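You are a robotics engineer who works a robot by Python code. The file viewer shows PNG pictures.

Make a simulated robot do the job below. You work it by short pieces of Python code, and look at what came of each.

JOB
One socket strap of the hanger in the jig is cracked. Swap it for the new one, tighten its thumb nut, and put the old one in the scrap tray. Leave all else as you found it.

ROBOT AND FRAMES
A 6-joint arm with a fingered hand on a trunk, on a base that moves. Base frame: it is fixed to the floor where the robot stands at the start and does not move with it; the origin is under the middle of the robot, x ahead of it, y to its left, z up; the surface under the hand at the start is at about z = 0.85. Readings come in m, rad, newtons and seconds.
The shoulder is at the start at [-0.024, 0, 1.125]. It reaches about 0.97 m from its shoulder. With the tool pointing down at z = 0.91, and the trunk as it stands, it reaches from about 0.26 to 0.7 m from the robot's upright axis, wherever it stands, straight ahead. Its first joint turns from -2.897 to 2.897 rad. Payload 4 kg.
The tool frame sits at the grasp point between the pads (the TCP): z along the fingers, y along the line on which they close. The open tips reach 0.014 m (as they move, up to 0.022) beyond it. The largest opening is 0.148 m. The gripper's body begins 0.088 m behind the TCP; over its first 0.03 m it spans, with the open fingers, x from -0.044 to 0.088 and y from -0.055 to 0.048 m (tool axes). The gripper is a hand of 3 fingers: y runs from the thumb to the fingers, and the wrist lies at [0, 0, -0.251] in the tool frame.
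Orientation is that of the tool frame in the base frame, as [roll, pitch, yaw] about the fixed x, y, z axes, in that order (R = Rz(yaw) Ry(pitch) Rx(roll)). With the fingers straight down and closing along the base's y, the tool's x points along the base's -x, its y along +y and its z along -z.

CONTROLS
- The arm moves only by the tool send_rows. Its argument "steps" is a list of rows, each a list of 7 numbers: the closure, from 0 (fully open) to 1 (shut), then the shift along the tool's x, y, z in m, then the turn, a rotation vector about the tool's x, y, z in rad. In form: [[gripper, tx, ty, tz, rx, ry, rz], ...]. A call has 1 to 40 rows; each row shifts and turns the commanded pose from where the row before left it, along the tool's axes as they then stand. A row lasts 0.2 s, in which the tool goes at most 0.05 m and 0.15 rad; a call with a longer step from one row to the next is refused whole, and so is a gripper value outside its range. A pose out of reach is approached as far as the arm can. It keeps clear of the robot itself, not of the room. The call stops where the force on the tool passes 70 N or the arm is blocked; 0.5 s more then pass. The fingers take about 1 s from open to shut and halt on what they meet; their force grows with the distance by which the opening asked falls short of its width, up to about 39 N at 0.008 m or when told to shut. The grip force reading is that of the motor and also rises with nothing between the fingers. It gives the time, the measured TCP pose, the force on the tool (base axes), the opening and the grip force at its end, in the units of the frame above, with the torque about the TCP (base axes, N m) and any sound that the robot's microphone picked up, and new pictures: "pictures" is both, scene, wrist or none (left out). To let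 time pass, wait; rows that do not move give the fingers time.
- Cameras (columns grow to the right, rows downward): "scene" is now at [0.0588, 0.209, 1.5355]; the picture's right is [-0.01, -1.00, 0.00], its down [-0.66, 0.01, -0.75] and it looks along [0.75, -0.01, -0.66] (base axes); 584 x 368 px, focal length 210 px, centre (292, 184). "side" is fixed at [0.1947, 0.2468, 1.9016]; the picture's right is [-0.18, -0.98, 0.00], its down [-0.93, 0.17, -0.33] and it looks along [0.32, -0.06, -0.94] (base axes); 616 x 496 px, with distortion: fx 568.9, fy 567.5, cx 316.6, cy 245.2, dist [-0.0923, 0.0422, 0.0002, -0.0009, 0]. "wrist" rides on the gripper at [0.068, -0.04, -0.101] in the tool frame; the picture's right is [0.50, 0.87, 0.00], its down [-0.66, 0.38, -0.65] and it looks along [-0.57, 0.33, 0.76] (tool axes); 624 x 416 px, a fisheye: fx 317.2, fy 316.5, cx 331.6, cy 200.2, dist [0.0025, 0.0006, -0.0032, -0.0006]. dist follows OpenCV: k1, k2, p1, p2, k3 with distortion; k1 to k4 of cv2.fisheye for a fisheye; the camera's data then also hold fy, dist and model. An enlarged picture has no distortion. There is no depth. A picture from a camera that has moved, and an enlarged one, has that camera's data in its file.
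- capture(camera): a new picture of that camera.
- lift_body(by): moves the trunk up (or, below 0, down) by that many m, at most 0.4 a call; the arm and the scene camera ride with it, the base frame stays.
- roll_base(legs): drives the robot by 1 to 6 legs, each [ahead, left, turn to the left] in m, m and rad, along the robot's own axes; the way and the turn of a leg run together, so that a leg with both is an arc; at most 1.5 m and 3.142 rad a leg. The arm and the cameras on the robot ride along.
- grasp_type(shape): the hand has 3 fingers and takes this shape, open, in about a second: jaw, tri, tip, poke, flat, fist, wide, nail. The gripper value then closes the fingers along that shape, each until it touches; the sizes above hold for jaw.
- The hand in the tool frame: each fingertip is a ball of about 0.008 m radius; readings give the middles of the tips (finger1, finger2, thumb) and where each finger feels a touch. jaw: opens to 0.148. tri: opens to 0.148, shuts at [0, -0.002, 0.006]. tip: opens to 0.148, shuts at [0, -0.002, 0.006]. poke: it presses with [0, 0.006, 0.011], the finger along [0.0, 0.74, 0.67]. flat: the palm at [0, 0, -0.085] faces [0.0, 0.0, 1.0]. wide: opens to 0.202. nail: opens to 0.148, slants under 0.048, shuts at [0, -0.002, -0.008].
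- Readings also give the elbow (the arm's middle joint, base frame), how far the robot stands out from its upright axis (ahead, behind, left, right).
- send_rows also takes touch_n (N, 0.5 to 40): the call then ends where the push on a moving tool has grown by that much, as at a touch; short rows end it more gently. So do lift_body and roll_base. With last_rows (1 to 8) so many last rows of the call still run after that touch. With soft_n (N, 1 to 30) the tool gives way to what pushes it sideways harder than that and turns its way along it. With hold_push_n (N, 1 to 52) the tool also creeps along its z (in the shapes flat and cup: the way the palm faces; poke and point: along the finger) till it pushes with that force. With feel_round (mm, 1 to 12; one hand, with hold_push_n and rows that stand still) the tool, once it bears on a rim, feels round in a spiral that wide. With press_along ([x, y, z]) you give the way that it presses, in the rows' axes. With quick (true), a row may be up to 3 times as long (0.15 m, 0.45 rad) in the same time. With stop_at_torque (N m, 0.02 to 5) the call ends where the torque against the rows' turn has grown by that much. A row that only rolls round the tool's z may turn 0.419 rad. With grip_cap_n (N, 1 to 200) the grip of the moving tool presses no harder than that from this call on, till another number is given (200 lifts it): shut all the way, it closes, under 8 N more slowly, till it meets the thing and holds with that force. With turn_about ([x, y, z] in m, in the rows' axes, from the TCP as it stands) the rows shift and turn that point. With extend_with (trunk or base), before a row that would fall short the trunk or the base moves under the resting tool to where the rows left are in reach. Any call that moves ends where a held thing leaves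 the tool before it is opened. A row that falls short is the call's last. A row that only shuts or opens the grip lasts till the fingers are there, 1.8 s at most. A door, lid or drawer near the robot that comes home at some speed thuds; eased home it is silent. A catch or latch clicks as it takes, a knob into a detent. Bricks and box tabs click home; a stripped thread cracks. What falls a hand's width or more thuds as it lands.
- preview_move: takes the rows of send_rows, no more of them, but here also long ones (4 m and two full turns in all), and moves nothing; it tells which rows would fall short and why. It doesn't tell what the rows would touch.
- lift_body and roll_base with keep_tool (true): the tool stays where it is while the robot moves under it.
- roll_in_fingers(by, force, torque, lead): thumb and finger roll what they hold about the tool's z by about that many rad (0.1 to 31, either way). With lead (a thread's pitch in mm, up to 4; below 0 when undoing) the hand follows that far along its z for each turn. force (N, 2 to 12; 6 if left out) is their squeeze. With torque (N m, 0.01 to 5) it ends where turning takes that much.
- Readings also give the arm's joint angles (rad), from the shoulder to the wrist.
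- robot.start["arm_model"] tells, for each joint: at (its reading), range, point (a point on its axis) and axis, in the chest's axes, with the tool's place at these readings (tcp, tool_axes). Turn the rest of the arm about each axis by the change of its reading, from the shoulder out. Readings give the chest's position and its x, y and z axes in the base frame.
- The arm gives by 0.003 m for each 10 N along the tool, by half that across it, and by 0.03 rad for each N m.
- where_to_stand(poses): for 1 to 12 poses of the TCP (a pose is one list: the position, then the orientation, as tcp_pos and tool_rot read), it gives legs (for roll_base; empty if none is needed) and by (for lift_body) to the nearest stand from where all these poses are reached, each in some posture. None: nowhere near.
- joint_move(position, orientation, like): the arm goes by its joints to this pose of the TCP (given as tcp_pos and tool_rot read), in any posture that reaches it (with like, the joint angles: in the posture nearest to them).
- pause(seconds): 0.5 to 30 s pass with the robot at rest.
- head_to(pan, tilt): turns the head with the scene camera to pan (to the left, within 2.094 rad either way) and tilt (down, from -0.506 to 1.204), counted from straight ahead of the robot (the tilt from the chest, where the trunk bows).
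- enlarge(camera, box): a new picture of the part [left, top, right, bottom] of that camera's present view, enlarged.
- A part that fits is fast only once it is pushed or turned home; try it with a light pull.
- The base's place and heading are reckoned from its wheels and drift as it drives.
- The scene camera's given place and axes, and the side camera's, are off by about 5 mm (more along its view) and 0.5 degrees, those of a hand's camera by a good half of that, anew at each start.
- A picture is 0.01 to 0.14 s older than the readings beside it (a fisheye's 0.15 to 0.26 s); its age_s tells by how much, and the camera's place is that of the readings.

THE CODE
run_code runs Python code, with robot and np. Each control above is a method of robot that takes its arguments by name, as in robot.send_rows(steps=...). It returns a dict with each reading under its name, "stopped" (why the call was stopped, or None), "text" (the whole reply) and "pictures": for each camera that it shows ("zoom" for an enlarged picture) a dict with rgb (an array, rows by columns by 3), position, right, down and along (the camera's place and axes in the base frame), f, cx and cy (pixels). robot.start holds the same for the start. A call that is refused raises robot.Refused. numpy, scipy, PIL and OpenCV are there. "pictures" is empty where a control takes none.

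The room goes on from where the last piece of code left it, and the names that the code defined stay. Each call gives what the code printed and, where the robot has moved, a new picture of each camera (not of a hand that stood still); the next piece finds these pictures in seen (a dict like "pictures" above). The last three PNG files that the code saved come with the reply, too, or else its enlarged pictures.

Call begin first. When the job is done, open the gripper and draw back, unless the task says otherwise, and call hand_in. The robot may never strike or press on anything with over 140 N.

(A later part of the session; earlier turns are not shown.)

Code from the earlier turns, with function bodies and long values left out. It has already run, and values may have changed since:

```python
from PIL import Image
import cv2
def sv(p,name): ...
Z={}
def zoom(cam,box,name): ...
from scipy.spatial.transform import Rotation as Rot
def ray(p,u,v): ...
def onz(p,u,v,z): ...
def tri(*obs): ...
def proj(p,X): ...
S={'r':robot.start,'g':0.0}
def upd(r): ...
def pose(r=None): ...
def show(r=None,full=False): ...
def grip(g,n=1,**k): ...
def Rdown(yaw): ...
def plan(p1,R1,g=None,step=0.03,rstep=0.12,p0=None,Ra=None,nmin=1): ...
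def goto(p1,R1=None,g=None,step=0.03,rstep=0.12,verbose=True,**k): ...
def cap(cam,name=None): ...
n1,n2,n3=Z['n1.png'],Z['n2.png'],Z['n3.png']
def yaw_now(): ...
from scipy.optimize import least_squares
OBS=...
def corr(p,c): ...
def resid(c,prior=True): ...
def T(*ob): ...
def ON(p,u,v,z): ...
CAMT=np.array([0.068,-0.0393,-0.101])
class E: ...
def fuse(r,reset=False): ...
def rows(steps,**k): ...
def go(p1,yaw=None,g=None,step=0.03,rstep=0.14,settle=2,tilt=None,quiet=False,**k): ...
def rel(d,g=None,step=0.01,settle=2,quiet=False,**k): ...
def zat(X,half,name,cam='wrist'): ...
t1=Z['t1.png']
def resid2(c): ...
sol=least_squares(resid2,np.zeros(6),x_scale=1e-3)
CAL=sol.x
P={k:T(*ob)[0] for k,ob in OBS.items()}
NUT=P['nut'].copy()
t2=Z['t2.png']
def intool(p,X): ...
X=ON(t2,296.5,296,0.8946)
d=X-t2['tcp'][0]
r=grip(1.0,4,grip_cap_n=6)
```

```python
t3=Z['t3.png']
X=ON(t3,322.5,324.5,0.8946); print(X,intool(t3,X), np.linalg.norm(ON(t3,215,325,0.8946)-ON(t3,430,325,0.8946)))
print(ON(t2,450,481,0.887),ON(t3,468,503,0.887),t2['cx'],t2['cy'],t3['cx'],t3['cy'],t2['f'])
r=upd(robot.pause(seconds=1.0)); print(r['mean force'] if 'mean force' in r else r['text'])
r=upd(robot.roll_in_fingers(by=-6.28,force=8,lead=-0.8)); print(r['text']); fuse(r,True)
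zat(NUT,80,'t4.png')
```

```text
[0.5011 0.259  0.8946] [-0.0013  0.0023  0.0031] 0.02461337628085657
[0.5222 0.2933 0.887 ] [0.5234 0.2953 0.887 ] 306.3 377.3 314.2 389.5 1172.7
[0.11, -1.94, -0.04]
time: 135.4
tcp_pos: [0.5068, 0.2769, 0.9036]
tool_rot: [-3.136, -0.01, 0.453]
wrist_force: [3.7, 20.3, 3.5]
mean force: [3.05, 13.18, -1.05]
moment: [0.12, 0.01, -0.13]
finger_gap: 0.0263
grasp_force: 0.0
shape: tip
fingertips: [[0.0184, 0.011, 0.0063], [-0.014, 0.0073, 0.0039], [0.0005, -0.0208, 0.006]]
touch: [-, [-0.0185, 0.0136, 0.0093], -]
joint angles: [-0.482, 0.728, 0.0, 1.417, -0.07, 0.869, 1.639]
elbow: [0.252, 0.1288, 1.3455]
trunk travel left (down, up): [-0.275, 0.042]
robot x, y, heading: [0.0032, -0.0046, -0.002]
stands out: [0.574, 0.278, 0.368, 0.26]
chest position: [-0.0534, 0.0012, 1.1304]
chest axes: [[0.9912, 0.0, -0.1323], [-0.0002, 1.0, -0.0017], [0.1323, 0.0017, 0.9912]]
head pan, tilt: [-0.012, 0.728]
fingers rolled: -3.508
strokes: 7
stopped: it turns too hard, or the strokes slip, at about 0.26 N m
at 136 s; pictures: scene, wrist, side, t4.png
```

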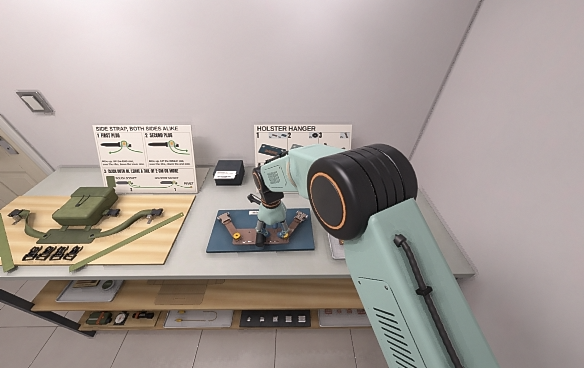

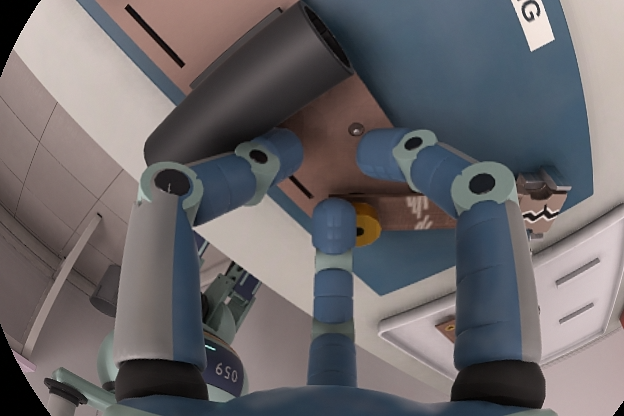

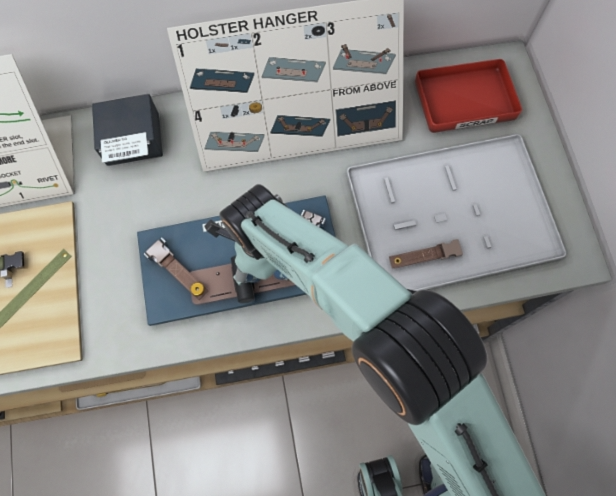

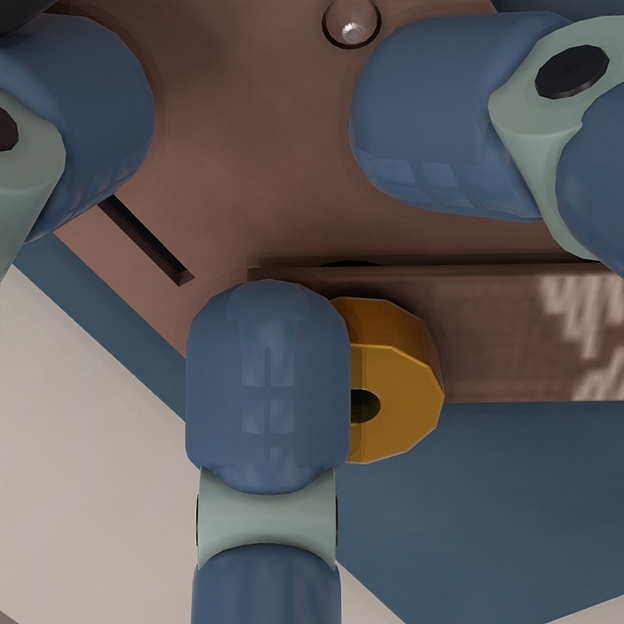

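```python
S['g']=0.82; S['yaw']=yaw_now()
r=rel([0.0005,0.003,0.001],step=0.002); print(r['text'])
r=rel([0,0,0.05],step=0.01)
fuse(r,True)
zoom('side',[120,180,350,330],'a2.png')
```

```text
t 137.3 stop None pos [0.5073, 0.2788, 0.9049] rot [-3.136, -0.008, 0.456] F [6.1, 14.7, 5.3] M [0.07, 0.01, 0.0] gap 0.0261 gf 0.0
   est [0.5075 0.28   0.9046]
time: 137.3
tcp_pos: [0.5073, 0.2788, 0.9049]
tool_rot: [-3.136, -0.008, 0.456]
wrist_force: [6.1, 14.7, 5.3]
mean force: [5.03, 15.67, 5.55]
moment: [0.07, 0.01, 0.0]
finger_gap: 0.0261
grasp_force: 0.0
shape: tip
fingertips: [[0.0184, 0.011, 0.0063], [-0.0193, 0.0139, 0.0069], [0.0005, -0.0208, 0.006]]
touch: [-, [-0.0231, 0.0212, 0.0124], -]
joint angles: [-0.487, 0.73, 0.0, 1.407, -0.073, 0.88, 1.644]
elbow: [0.2511, 0.1272, 1.3425]
joints allow a turn about the tool's z of: [1.222, -4.538]
trunk travel left (down, up): [-0.275, 0.042]
robot x, y, heading: [0.0032, -0.0046, -0.002]
stands out: [0.575, 0.278, 0.371, 0.26]
chest position: [-0.0548, 0.0004, 1.1299]
chest axes: [[0.9912, -0.0002, -0.1325], [0.0, 1.0, -0.0012], [0.1325, 0.0012, 0.9912]]
head pan, tilt: [-0.012, 0.728]
estimate reset, off by [-0.0005 -0.0074 -0.0024]
t 139.2 stop None pos [0.5069, 0.2722, 0.9525] rot [-3.14, 0.0, 0.456] F [-0.4, 0.3, -0.5] M [-0.01, 0.02, -0.01] gap 0.0261 gf 0.1
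   est [0.507  0.2726 0.9522]
a2.png {'position': array([0.1947, 0.2468, 1.9016]), 'right': array([-0.1823, -0.9832,  0.    ]), 'down': array([-0.9287,  0.1722, -0.3284]), 'along': array([ 0.3229, -0.0599, -0.9445]), 'f': 1507.9, 'cx': 527.1, 'cy': 223.8, 'age_s': 0.129} (500, 616, 3)
at 139 s; pictures: scene, wrist, side, a2.png
```

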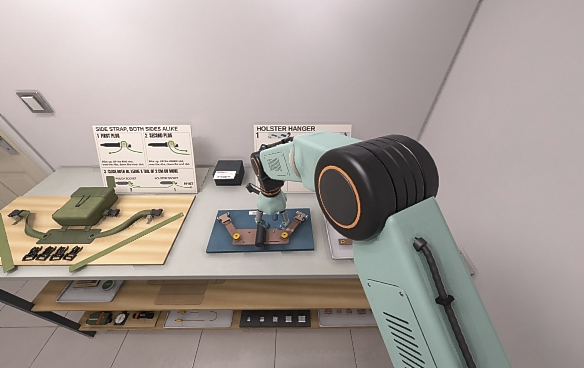

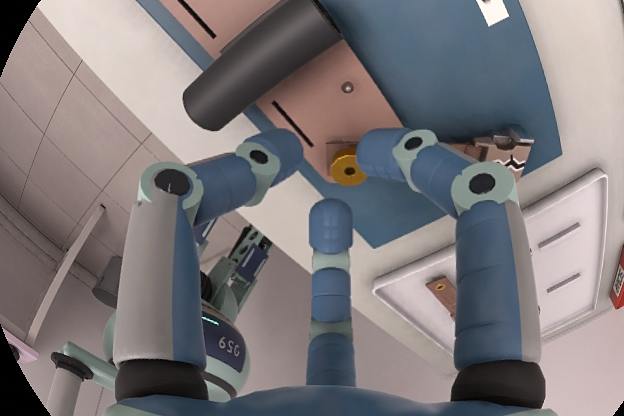

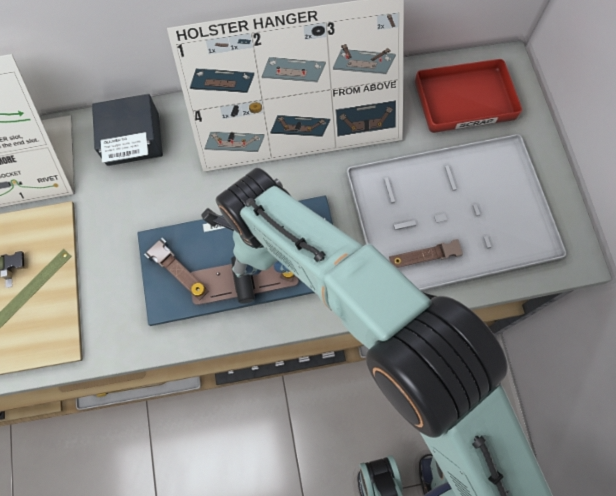

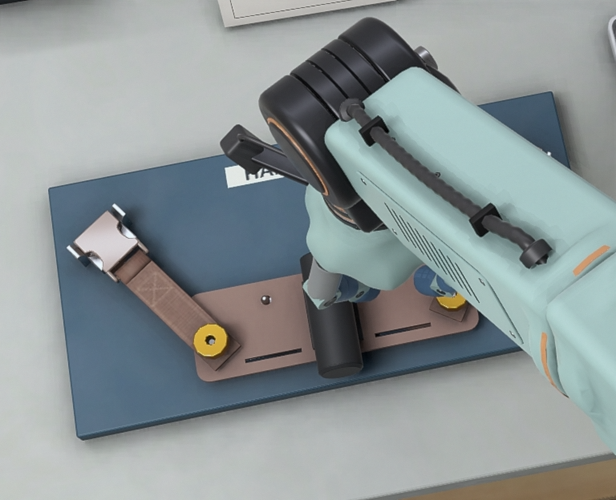

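```python
# finger joint places in the tool frame, from the wrist picture when holding the nut
wp=dict(robot.start['pictures']['wrist']); wp.update(position=np.array([0.068,-0.04,-0.101]),right=np.array([0.5,0.866,0]),down=np.array([-0.655,0.378,-0.654]),along=np.array([-0.567,0.327,0.756]))
def onplane(u,v,n,c):
    o,d=ray(wp,u,v); return o+d*(c-n@o)/(n@d)
for uv in [(271,162),(185,185)]:
    X=onplane(*uv,np.array([1,0,0.]),0.011); print('thumb',X)
for uv in [(403,146),(470,187)]:
    X=onplane(*uv,np.array([0.5,-0.866,0.]),0.011); print('f1',X,X[:2]@[0.866,0.5])
go([0.5,0.26,0.98],-2.1,g=0.0); zat([0.5,0.275,0.89],110,'c1.png')
go([0.5,0.26,0.98],0,g=0.0); zat([0.5,0.275,0.89],110,'c2.png')
go([0.5,0.26,0.98],1.75,g=0.0); zat([0.5,0.275,0.89],110,'c3.png')
```

```text
thumb [ 0.011  -0.029  -0.0193]
thumb [ 0.011  -0.049  -0.0434]
f1 [ 0.0338  0.0068 -0.0125] 0.03271609685562626
f1 [ 0.0452  0.0134 -0.0423] 0.045857515173117466
t 140.6 stop None pos [0.498, 0.2612, 0.9804] rot [3.141, -0.002, 1.042] F [-0.1, -0.2, 0.1] M [0.02, 0.02, 0.01] gap 0.1478 gf 0.0
   est [0.4991 0.2604 0.9797]
t 144.1 stop None pos [0.4992, 0.26, 0.9796] rot [3.138, 0.002, 3.141] F [-0.2, 0.3, 0.1] M [-0.02, 0.01, -0.01] gap 0.1478 gf 0.3
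   est [0.4998 0.2597 0.9799]
t 147.2 stop None pos [0.5007, 0.2602, 0.9794] rot [-3.141, 0.0, -1.395] F [-0.4, -0.6, -0.5] M [0.04, -0.01, 0.0] gap 0.1478 gf 0.0
   est [0.5002 0.26   0.9797]
at 147 s; pictures: scene, wrist, side, c1.png, c2.png, c3.png
```

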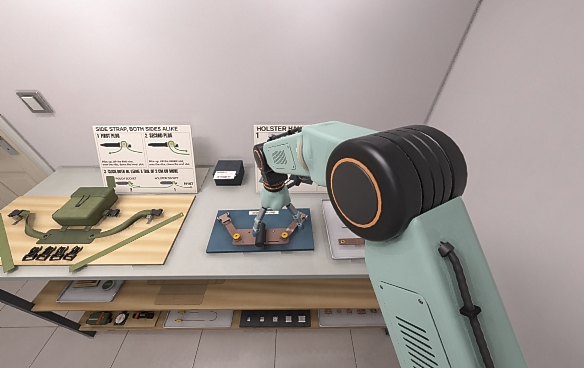

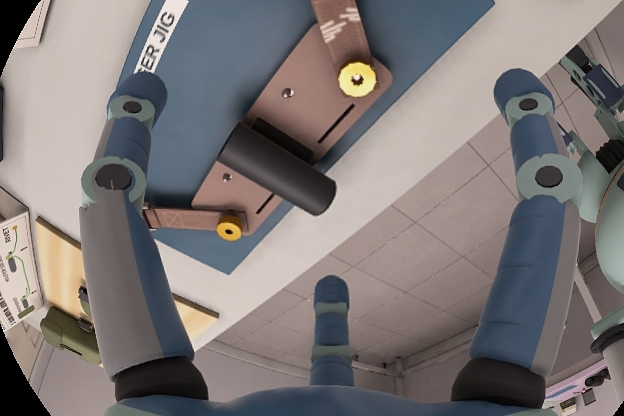

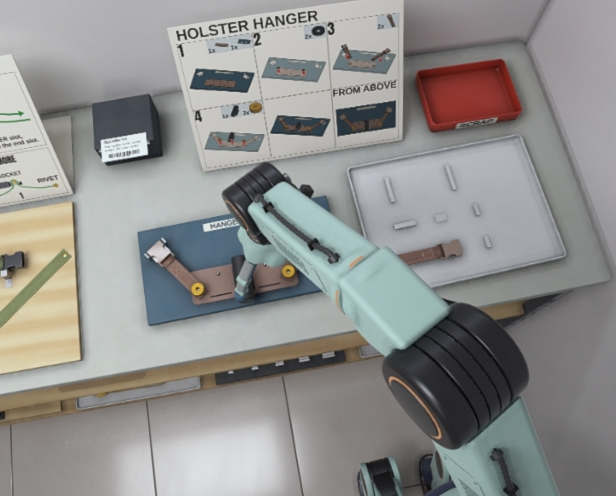

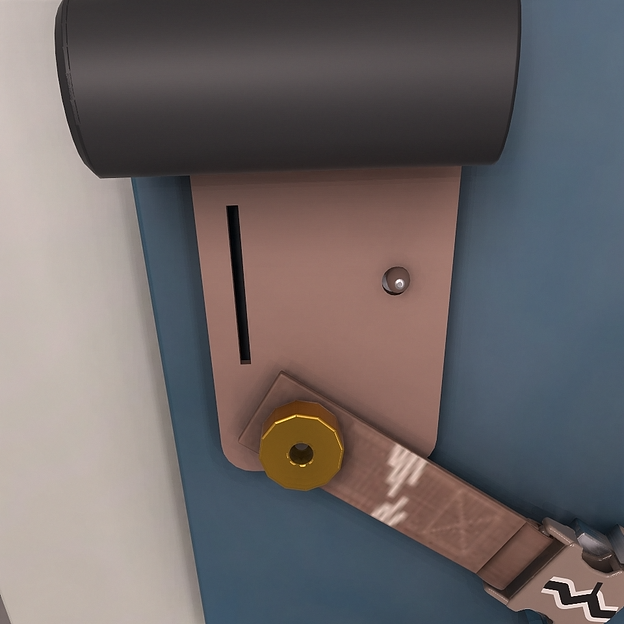

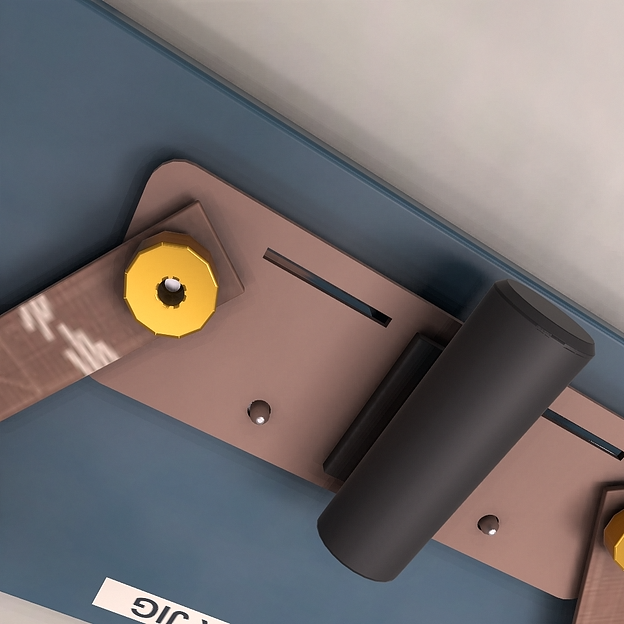

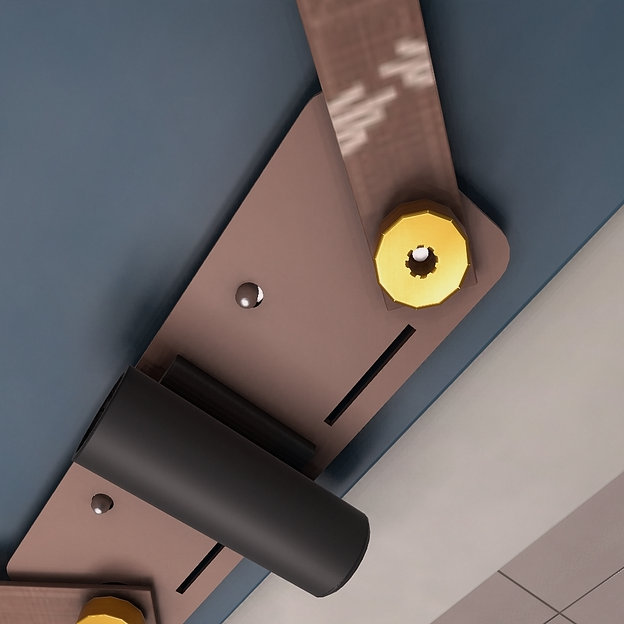

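```python
c1,c2,c3=Z['c1.png'],Z['c2.png'],Z['c3.png']
print('nut',T((c1,301,455),(c2,171,291),(c3,422,261)))
print('pin',T((c1,400,284),(c2,261,420),(c3,244,303)))
print('A',T((c1,239,444),(c2,197,200),(c3,478,283)))
print('B',T((c1,282,371),(c2,244,290),(c3,388,310)))
print('slot',T((c1,227,206),(c2,391,317),(c3,333,426)))
# cylinder silhouette tangent planes (n.X=c)
def plane(p,a,b):
    q=corr(p,CAL); o,d1=ray(q,*a); _,d2=ray(q,*b); n=np.cross(d1,d2); n/=np.linalg.norm(n); return n,n@o
pl=[plane(c1,(105,178),(495,164)),plane(c2,(495,285),(319,518)),plane(c2,(594,355),(392,579)),plane(c3,(135,367),(365,512)),plane(c3,(75,461),(320,597))]
g0=np.array([0.51,0.32,0.905])
A=[];bb=[]
for n,c in pl:
    s=np.sign(n@g0-c); n,c=n*s,c*s; A.append([n[1],n[2],-1]); bb.append(c-n[0]*0.51); print(n,c)
x=np.linalg.lstsq(np.array(A),np.array(bb),rcond=None)[0]; print('cyl y,z,r',x,np.array(A)@x-bb)
```

```text
nut (array([0.4976, 0.2376, 0.8955]), [0.0002, 0.0001, 0.0003])
pin (array([0.5239, 0.2795, 0.8827]), [0.0002, 0.0002, 0.0002])
A (array([0.4787, 0.2348, 0.8831]), [0.0002, 0.0002, 0.0002])
B (array([0.4924, 0.2562, 0.8819]), [0.0001, 0.0002, 0.0001])
slot (array([0.4799, 0.2969, 0.8774]), [0.0002, 0.0001, 0.0002])
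[-0.0157  0.9851 -0.1715] 0.1414850673335904
[-0.0136  0.9072  0.4205] 0.6498075031393774
[ 0.01   -0.8365 -0.5479] -0.7736615198416346
[-0.0216  0.862   0.5065] 0.7074376942951517
[ 0.0194 -0.7833 -0.6213] -0.8173833870407468
cyl y,z,r [0.3239 0.8985 0.0154] [ 0.0001 -0.0005  0.0001  0.0004 -0.0001]
at 147 s; pictures: none, as the robot has not moved
```

```python
from scipy.ndimage import map_coordinates, gaussian_filter
def rectify(p,C,half=0.02,res=0.0001,z=None):
    q=corr(p,CAL); n=int(2*half/res)
    a=(np.arange(n)-n/2+0.5)*res
    # picture up = base +x, picture right = base -y
    X=np.stack(np.broadcast_arrays(C[0]-a[:,None],C[1]-a[None,:],np.full((n,n),C[2] if z is None else z)),-1)-q['position']
    w=X@q['along']; u=q['cx']+q['f']*(X@q['right'])/w; v=q['cy']+q['f']*(X@q['down'])/w
    return cv2.remap(p['rgb'],u.astype(np.float32),v.astype(np.float32),cv2.INTER_CUBIC),a
def findcirc(p,C,radii=(0.0034,0.0118),wts=(1,1),search=0.005):
    im,a=rectify(p,C,0.02); f=gaussian_filter(im.astype(float),(1.5,1.5,0))
    gy,gx=np.gradient(f,axis=(0,1)); n=len(a); th=np.linspace(0,2*np.pi,72,endpoint=False)
    m=int(search/0.0001); I,J=np.meshgrid(np.arange(-m,m+1),np.arange(-m,m+1),indexing='ij'); sc=np.zeros(I.shape)
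    for r_,w in zip(radii,wts):
        for t in th:
            di,dj=int(round(r_/0.0001*np.sin(t))),int(round(r_/0.0001*np.cos(t)))
            sl=(slice(n//2-m+di,n//2+m+1+di),slice(n//2-m+dj,n//2+m+1+dj))
            sc+=w*np.sqrt(np.linalg.norm(gy[sl]*np.sin(t)+gx[sl]*np.cos(t),axis=-1))
    i,j=np.unravel_index(np.argmax(gaussian_filter(sc,1)),sc.shape); i+=n//2-m; j+=n//2-m
    X=np.array([C[0]-a[i],C[1]-a[j],C[2]])
    for r_ in radii: cv2.circle(im,(int(j),int(i)),int(r_/0.0001),(0,255,0),1)
    return X,im
NUT=np.array([0.4976,0.2376,0.895])
GC=np.array([0.0,0.0012,0.0])  # grip centre in the tool frame
def at(C,z,yaw): 
    o=Rdown(yaw)@GC; return np.array([C[0]-o[0],C[1]-o[1],z])
go(at(NUT,0.93,-3.9),-3.9,g=0.755)
go(at(NUT,0.912,-3.9),-3.9)
q=zat(NUT,70,'t5.png'); X,im=findcirc(q,NUT); print(X,intool(q,X)); Image.fromarray(im).save('r1.png')
go(at(NUT,0.898,-3.9),-3.9,step=0.002,touch_n=3)
q=zat(NUT,70,'t6.png'); X,im=findcirc(q,NUT); print(X,intool(q,X)); Image.fromarray(im).save('r2.png')
```

```text
t 156.6 stop None pos [0.4982, 0.239, 0.9301] rot [3.139, -0.005, -0.759] F [-0.2, 0.2, 0.2] M [0.0, 0.0, -0.01] gap 0.0351 gf 0.1
   est [0.4983 0.2379 0.9294]
t 157.3 stop None pos [0.4981, 0.2389, 0.9108] rot [-3.138, 0.001, -0.758] F [0.3, 0.7, -0.3] M [0.0, 0.01, 0.01] gap 0.0351 gf 0.1
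   est [0.4983 0.2386 0.9116]
[0.4955 0.2381 0.895 ] [-0.0017  0.0024  0.0166]
t 159.3 stop None pos [0.4987, 0.238, 0.8978] rot [-3.138, 0.001, -0.758] F [-0.4, 0.1, 1.0] M [0.0, -0.02, -0.03] gap 0.0351 gf 0.1
   est [0.4985 0.2383 0.8979]
[0.4965 0.2384 0.895 ] [-0.0015  0.0013  0.0029]
at 159 s; pictures: scene, wrist, side, r1.png, t6.png, r2.png
```

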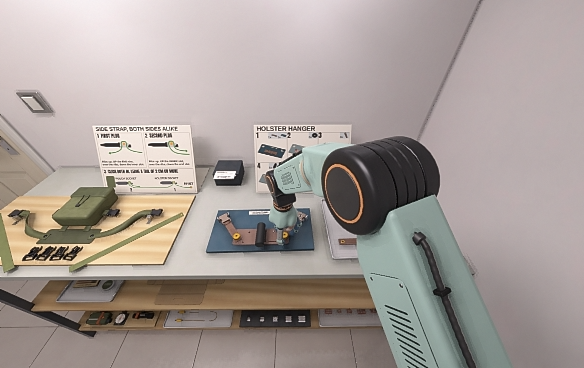

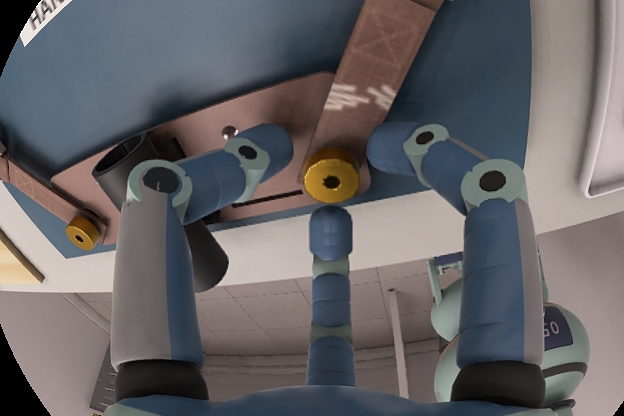

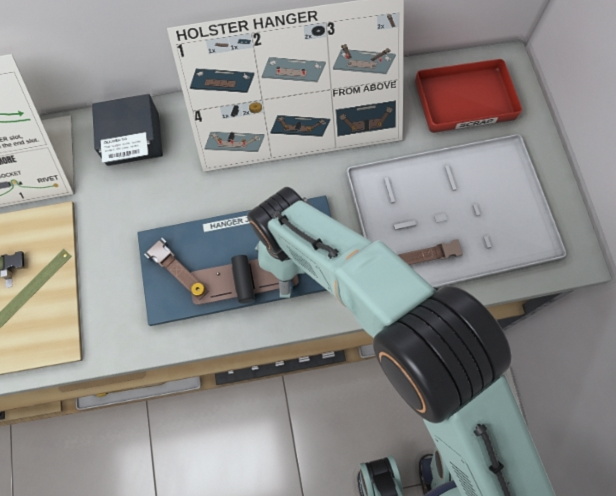

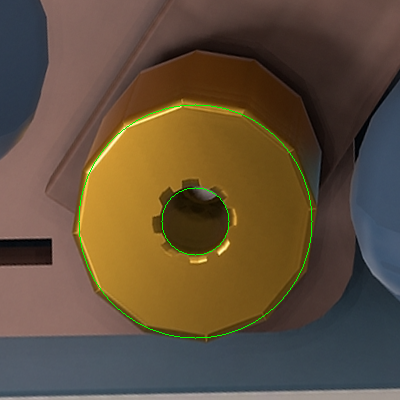

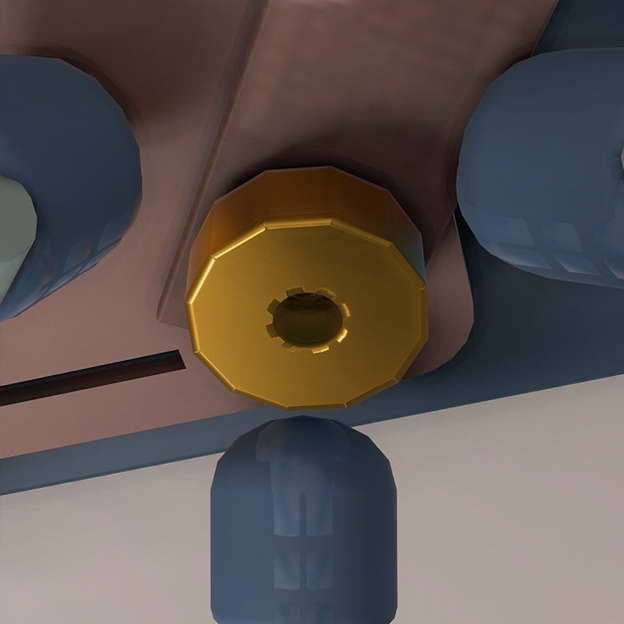

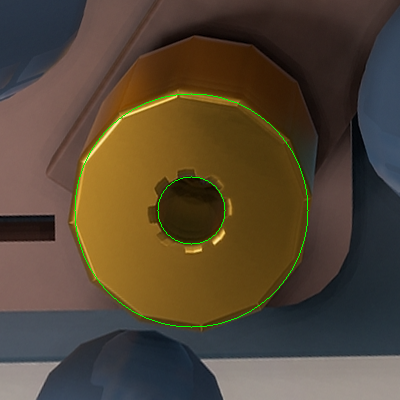

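```python
AL=np.array([-0.5665,0.3273,0.7562]); AL/=np.linalg.norm(AL); RT=np.array([0.5003,0.8658,0.0]); RT-=AL*(AL@RT); RT/=np.linalg.norm(RT); DN=np.cross(AL,RT)
def zat(X,half,name,cam='wrist'):
    p=cap(cam)
    if cam=='wrist': p=dict(p); p.update(position=E.p+E.R@CAMT,right=E.R@RT,down=E.R@DN,along=E.R@AL)
    u,v=proj(p,X); H,W=p['rgb'].shape[:2]
    box=[max(0,u-half),max(0,v-half),min(W,u+half),min(H,v+half)]
    q=robot.enlarge(camera=cam,box=[int(round(x)) for x in box])['pictures']['zoom']
    if name: sv(q,name); Z[name]=q
    q['tcp']=(E.p.copy(),E.R.copy())
    if cam=='wrist': q.update(raw=q['position'],position=E.p+E.R@CAMT,right=E.R@RT,down=E.R@DN,along=E.R@AL)
    return q
def F(r=None):
    r=r or S['r']; return np.array(r.get('mean force',r['wrist_force']),float)
def turnrows(dyaw,dz=0,g=None,gc=None,rstep=0.14,d=(0,0,0)):
    # turn about the vertical through the grip centre; dyaw>0 = counter-clockwise from above
    gc=GC if gc is None else gc
    g=S['g'] if g is None else g
    n=int(max(1,np.ceil(abs(dyaw)/rstep))); p,R=E.p.copy(),E.R.copy(); C=p+R@gc; st=[]
    for i in range(n):
        Rn=R@Rot.from_rotvec([0,0,-dyaw/n]).as_matrix(); C=C+(np.array([0,0,dz])+np.array(d))/n; pn=C-Rn@gc
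        st.append([g,*(R.T@(pn-p)),0,0,-dyaw/n]); p,R=pn,Rn
    return st
def turn(dyaw,dz=0,g=None,settle=3,rstep=0.14,d=(0,0,0),**k):
    st=turnrows(dyaw,dz,g,rstep=rstep,d=d); st+=[[st[-1][0],0,0,0,0,0,0]]*settle
    r=rows(st,**k); S['yaw']=yaw_now() if r['stopped'] else S['yaw']+dyaw; return r
def brief(r=None):
    r=r or S['r']; print('yaw %.2f'%yaw_now(),'p',E.p,'F',F(r),'Ft',(E.R.T@F(r)).round(1),'M',r['moment'],'gap',r['finger_gap'],'gf',r['grasp_force'],r['stopped'] or '')
grip(1.0,1,grip_cap_n=10); r=grip(1.0,5); brief(); print(r['fingertips'],r.get('touch'))
q=zat(NUT,70,None); X,im=findcirc(q,NUT); print(X,intool(q,X)); Image.fromarray(im).save('r1.png')
for i in range(4):
    r=turn(0.15); brief()
    if np.linalg.norm(F()[:2])>6: break
q=zat(NUT,70,None); X,im=findcirc(q,NUT); print(X,intool(q,X)); Image.fromarray(im).save('r2.png'); print(r['fingertips'],r.get('touch'))
```

```text
yaw -3.90 p [0.4987 0.2382 0.8978] F [ 1.5  -0.42 -0.06] Ft [ 1.4 -0.7  0.1] M [-0.02, -0.02, -0.02] gap 0.0169 gf 6.8 
[[0.0128, 0.0079, 0.0069], [-0.0162, 0.0091, 0.0062], [-0.0005, -0.0161, 0.0059]] [[0.0089, 0.0067, 0.0061], [-0.0115, 0.0069, 0.0056], [-0.0025, -0.0114, 0.0054]]
[0.4959 0.2382 0.895 ] [-0.002   0.002   0.0028]
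yaw -3.75 p [0.4986 0.2383 0.8977] F [2.58 0.35 0.17] Ft [ 1.9 -1.8 -0.2] M [0.02, -0.03, -0.08] gap 0.0162 gf 10.4 
yaw -3.61 p [0.4982 0.2386 0.8977] F [ 1.87  1.2  -0.11] Ft [ 1.1 -1.9  0.1] M [-0.05, -0.04, -0.11] gap 0.0173 gf 10.1 
yaw -3.46 p [0.4978 0.2387 0.8978] F [-1.21  0.36 -0.08] Ft [-1.3  0.   0.1] M [-0.01, -0.02, -0.25] gap 0.0173 gf 9.8 
yaw -3.30 p [0.4977 0.239  0.8978] F [ 0.82 -0.69 -0.01] Ft [0.9 0.5 0. ] M [0.01, 0.0, -0.05] gap 0.0177 gf 10.0 
[0.4952 0.2376 0.895 ] [-0.0022  0.0018  0.0028]
[[0.0161, -0.0002, 0.0044], [-0.0128, 0.0124, 0.0052], [-0.0007, -0.0148, 0.0059]] [[0.01, 0.0, 0.0042], [-0.0092, 0.0092, 0.0049], [0.0005, -0.0103, 0.0069]]
at 167 s; pictures: scene, wrist, side, r1.png, r2.png
```

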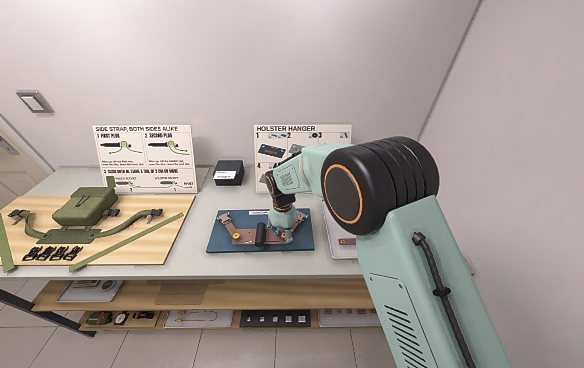

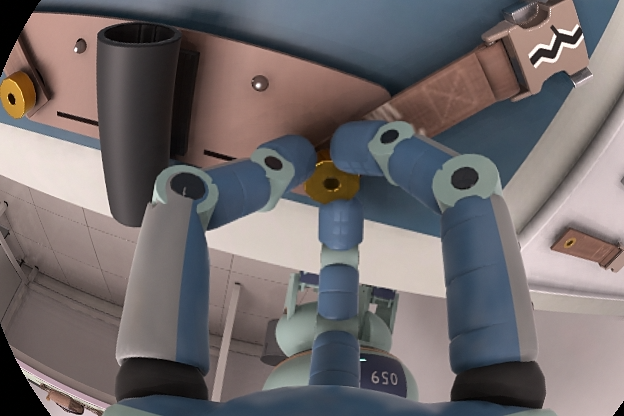

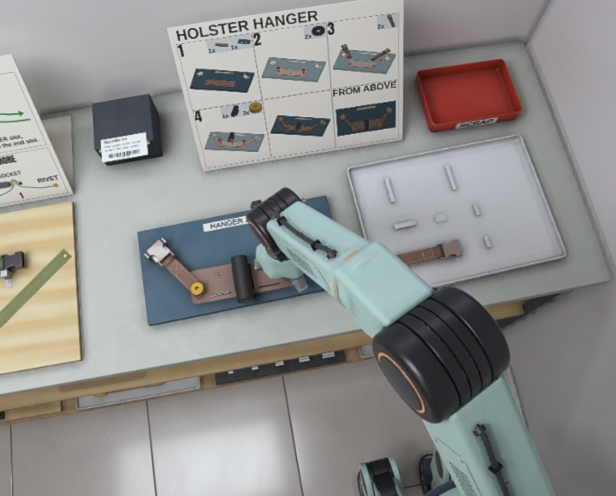

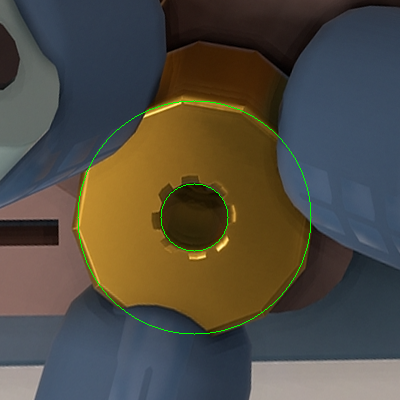

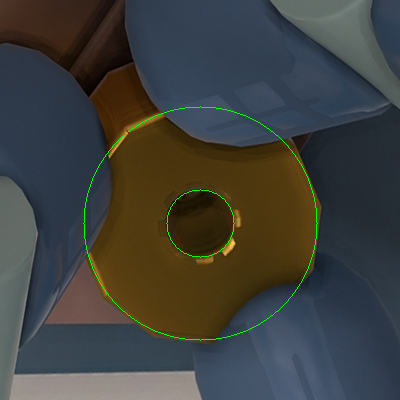

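```python
def notch(im,X,C):
    # angle (mod 45 deg) of the notch pattern and (mod 30) of the outline, counter-clockwise from above
    n=im.shape[0]; i=(C[0]-X[0])/0.0001+n/2-0.5; j=(C[1]-X[1])/0.0001+n/2-0.5
    return i,j
grip(0.755,2); brief(); print(S['r']['fingertips'])
q=zat(NUT,70,None); X,im=findcirc(q,NUT); print(X,intool(q,X)); ims=[im]
grip(1.0,1,grip_cap_n=10); r=grip(1.0,5); brief(); print(r['fingertips'],r.get('touch'))
for i in range(6):
    r=turn(0.25); brief()
    if np.linalg.norm(F()[:2])>6 or abs(r['moment'][2])>0.3: break
    if i%2==1:
        q=zat(NUT,70,None); X,im=findcirc(q,NUT); print(X,intool(q,X)); ims.append(im); print(r['fingertips'])
Image.fromarray(np.hstack(ims)).save('r1.png')
```

```text
yaw -3.30 p [0.4978 0.239  0.8978] F [ 0.54  0.45 -0.03] Ft [ 0.5 -0.5  0. ] M [-0.04, -0.02, 0.04] gap 0.037 gf 0.1 
[[0.0232, 0.0119, 0.006], [-0.0223, 0.0133, 0.0049], [0.0006, -0.0266, 0.0055]]
[0.4964 0.2384 0.895 ] [-0.0013  0.0009  0.0028]
yaw -3.30 p [0.4979 0.239  0.8978] F [1.17 0.72 0.08] Ft [ 1.  -0.9 -0.1] M [0.01, -0.03, 0.02] gap 0.0188 gf 8.6 
[[0.0149, 0.0081, 0.0048], [-0.016, 0.0099, 0.0056], [-0.0001, -0.0155, 0.0058]] [[0.0095, 0.0062, 0.0057], [-0.0109, 0.0048, 0.0047], [-0.0015, -0.01, 0.0056]]
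yaw -3.05 p [0.4976 0.2391 0.8979] F [ 3.2   0.53 -0.2 ] Ft [ 3.2 -0.2  0.2] M [0.01, -0.01, -0.07] gap 0.0194 gf 9.5 
yaw -2.81 p [0.4972 0.2391 0.898 ] F [-0.76  1.62 -0.05] Ft [-0.2 -1.8  0.1] M [-0.03, -0.02, -0.1] gap 0.0191 gf 9.4 
[0.4966 0.2368 0.895 ] [-0.0013  0.002   0.003 ]
[[0.0144, 0.0096, 0.0059], [-0.0155, 0.0063, 0.0051], [0.0003, -0.0154, 0.0048]]
yaw -2.56 p [0.4969 0.2389 0.8981] F [-1.96 -0.47  0.01] Ft [-1.9 -0.7 -0. ] M [0.0, -0.03, -0.23] gap 0.0178 gf 9.8 
yaw -2.31 p [0.4968 0.239  0.8981] F [-0.7   3.05  0.27] Ft [ 1.8 -2.6 -0.3] M [-0.03, 0.03, -0.1] gap 0.0178 gf 9.8 
[0.4965 0.2356 0.895 ] [-0.0027  0.002   0.0031]
[[0.015, 0.004, 0.005], [-0.0159, 0.0108, 0.0064], [-0.0001, -0.0157, 0.0056]]
yaw -2.05 p [0.4966 0.2391 0.8983] F [-1.35  5.04  0.12] Ft [ 3.8 -3.5 -0.1] M [0.01, -0.02, -0.06] gap 0.0185 gf 10.1 
yaw -1.81 p [0.4964 0.2388 0.8984] F [-2.42  0.17  0.16] Ft [-0.4 -2.4 -0.2] M [0.01, -0.02, -0.13] gap 0.0193 gf 9.7 
[0.4981 0.2366 0.895 ] [-0.0017  0.0022  0.0034]
[[0.0149, 0.0104, 0.0062], [-0.0171, 0.0072, 0.0052], [-0.0004, -0.0151, 0.0046]]
at 179 s; pictures: scene, wrist, side, r1.png
```

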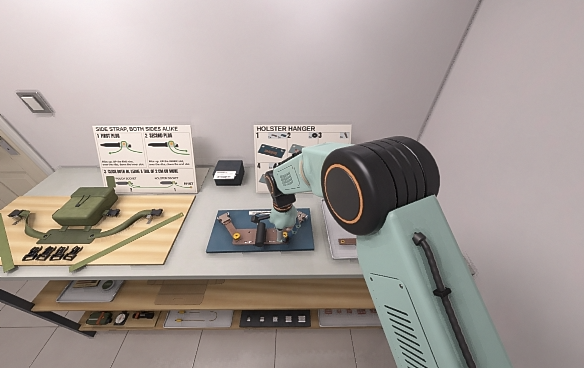

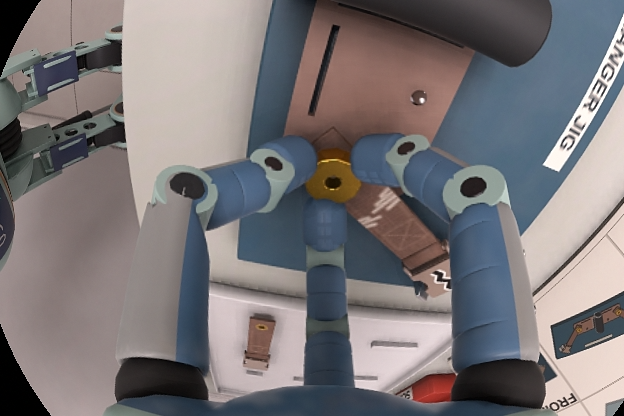

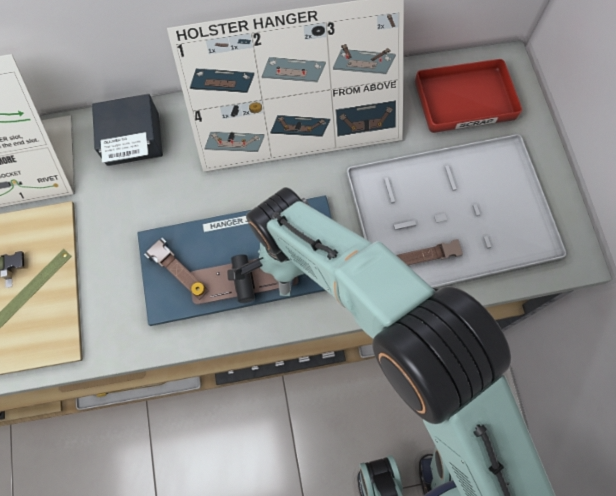

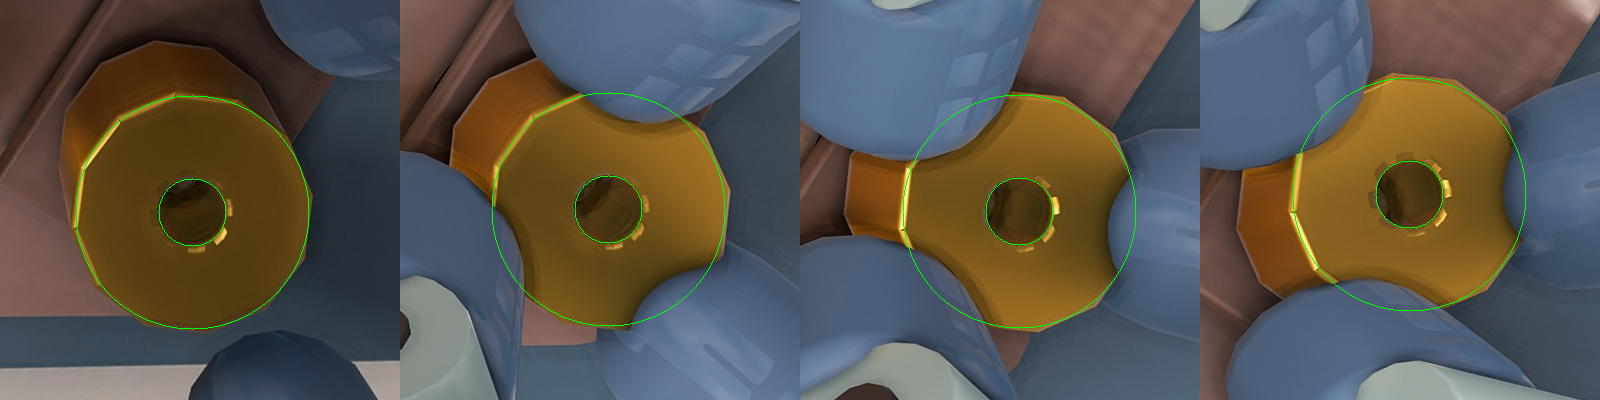

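```python
GC=np.array([-0.0005,0.0018,0])
def null(tol=1.5,n=3,k=0.00018,zaxis=False):
    for i in range(n):
        f=F().copy()
        if not zaxis: f[2]=0
        if np.linalg.norm(f)<tol: break
        d=f*k; d[2]*=1.5; d=d*min(1,0.0015/np.linalg.norm(d)); rel(d,settle=4,quiet=True)
def look():
    q=zat(NUT,70,None); X,im=findcirc(q,NUT); print('   nut',X,intool(q,X),S['r']['fingertips']); return im
grip(0.755,2); ims=[look()]
rel([0,0,-0.0008],quiet=True)
grip(1.0,1,grip_cap_n=25); r=grip(1.0,5); brief(); null(); brief(); print(S['r'].get('touch'))
for i in range(6):
    r=turn(0.1,stop_at_torque=0.8); brief()
    if r['stopped'] or abs(r['moment'][2])>0.9: break
    null(tol=4,n=1)
    if i%2==1: ims.append(look())
Image.fromarray(np.hstack(ims)).save('r1.png')
```

```text
nut [0.4975 0.2369 0.895 ] [-0.0017  0.0016  0.0034] [[0.0222, 0.0128, 0.0056], [-0.0241, 0.0135, 0.0058], [-0.0003, -0.0261, 0.0066]]
yaw -1.80 p [0.4966 0.2389 0.8975] F [ 0.28 -0.19 -0.16] Ft [-0.1  0.3  0.2] M [-0.02, 0.01, 0.01] gap 0.0196 gf 17.4 
yaw -1.80 p [0.4966 0.2389 0.8975] F [ 0.28 -0.19 -0.16] Ft [-0.1  0.3  0.2] M [-0.02, 0.01, 0.01] gap 0.0196 gf 17.4 
[[0.0105, 0.0054, 0.0045], [-0.0112, 0.0059, 0.0058], [-0.0008, -0.0112, 0.0055]]
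yaw -1.70 p [0.4966 0.2388 0.8976] F [ 0.17 -0.18 -0.19] Ft [-0.2  0.2  0.2] M [-0.02, 0.05, -0.09] gap 0.0196 gf 24.1 
yaw -1.61 p [0.4965 0.2387 0.8975] F [-0.2   3.52  0.05] Ft [ 3.5 -0.3 -0.1] M [-0.02, -0.06, -0.16] gap 0.0191 gf 24.4 
   nut [0.4975 0.2356 0.895 ] [-0.003   0.0011  0.0025] [[0.0138, 0.0021, 0.0044], [-0.0158, 0.0083, 0.0045], [0.0002, -0.0156, 0.0051]]
yaw -1.51 p [0.4965 0.2387 0.8975] F [-2.71  5.55  0.11] Ft [ 5.7 -2.3 -0.1] M [-0.05, -0.07, -0.12] gap 0.0192 gf 25.0 
yaw -1.41 p [0.4959 0.2395 0.8974] F [-2.7   3.15  0.11] Ft [ 3.6 -2.1 -0.1] M [-0.05, -0.08, -0.09] gap 0.0188 gf 24.9 
   nut [0.4993 0.2364 0.895 ] [-0.0044  0.0033  0.0024] [[0.0122, 0.0073, 0.0047], [-0.0187, 0.0075, 0.0062], [0.0001, -0.0129, 0.0041]]
yaw -1.31 p [0.4952 0.2399 0.8974] F [-3.23  2.41  0.11] Ft [ 3.2 -2.5 -0.1] M [0.01, -0.01, -0.23] gap 0.0186 gf 25.1 
yaw -1.21 p [0.4946 0.24   0.8975] F [-3.5  -1.22  0.41] Ft [ 0.1 -3.7 -0.4] M [-0.01, -0.01, -0.19] gap 0.0185 gf 25.1 
   nut [0.4997 0.2381 0.895 ] [-0.0036  0.0042  0.0025] [[0.0113, 0.0101, 0.0055], [-0.0187, 0.0075, 0.0062], [0.0001, -0.0129, 0.0041]]
at 195 s; pictures: scene, wrist, side, r1.png
```

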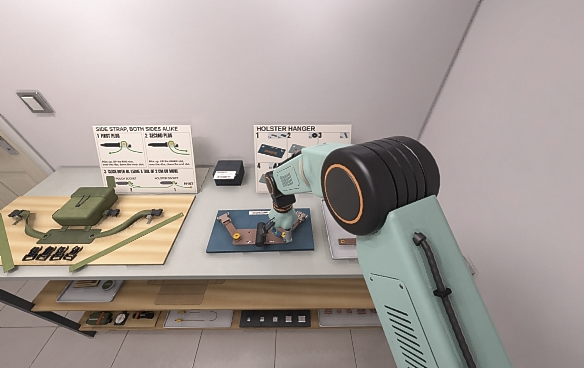

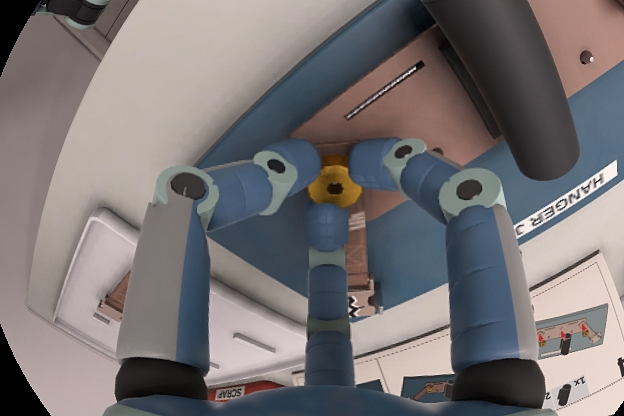

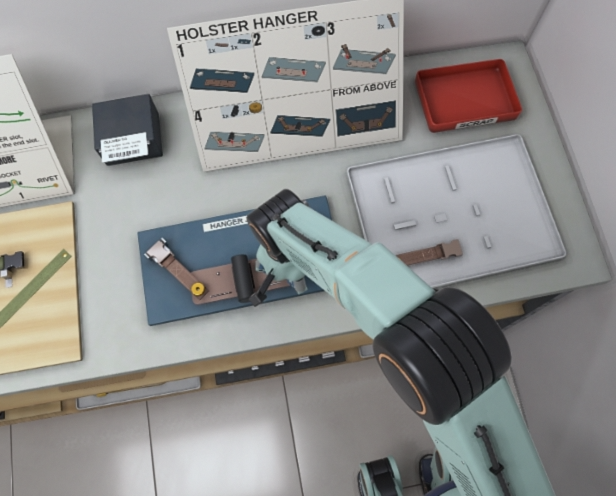

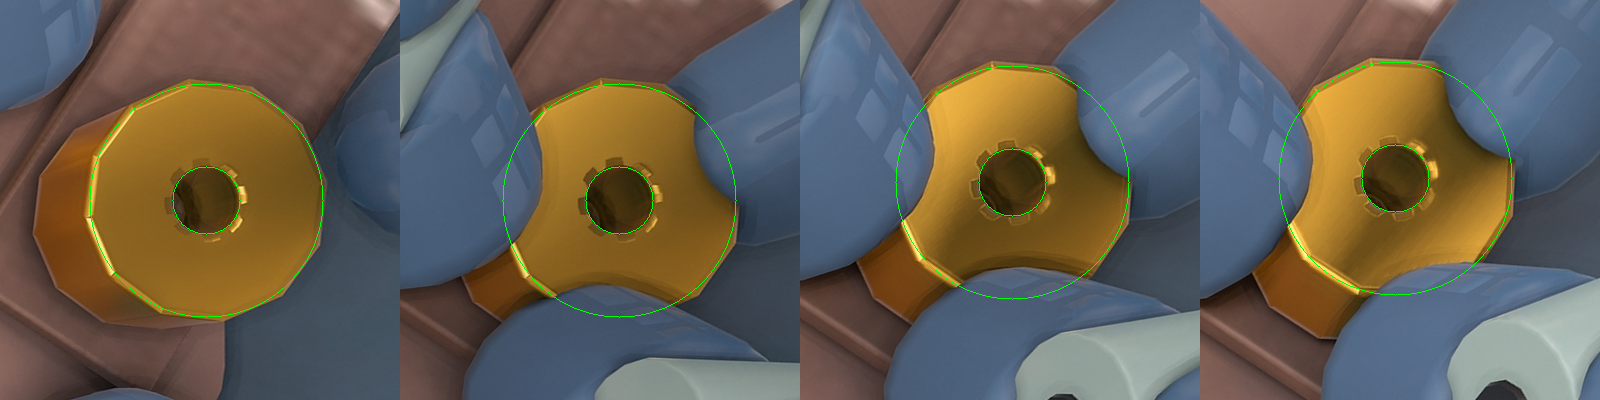

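```python
grip(0.755,2); brief()
ims=[]
for p,C in [(n2,P['nut']),(n1,P['nut']),(t2,P['nut']),(c1,NUT),(c2,NUT)]:
    X,im=findcirc(p,C); ims.append(im[50:350,50:350])
q=zat(NUT,70,'t7.png'); X,im=findcirc(q,NUT); print(X); ims.append(im[50:350,50:350])
Image.fromarray(np.vstack([np.hstack(ims[:3]),np.hstack(ims[3:])])).save('r1.png')
import inspect
print([m for m in dir(robot) if not m.startswith('_')])
```

```text
yaw -1.20 p [0.4946 0.2399 0.8976] F [-1.31 -0.28  0.24] Ft [ 0.2 -1.3 -0.2] M [0.05, 0.01, 0.02] gap 0.0381 gf 0.2 
[0.4982 0.2376 0.895 ]
['Refused', 'start']
at 196 s; pictures: scene, wrist, side, t7.png, r1.png
```

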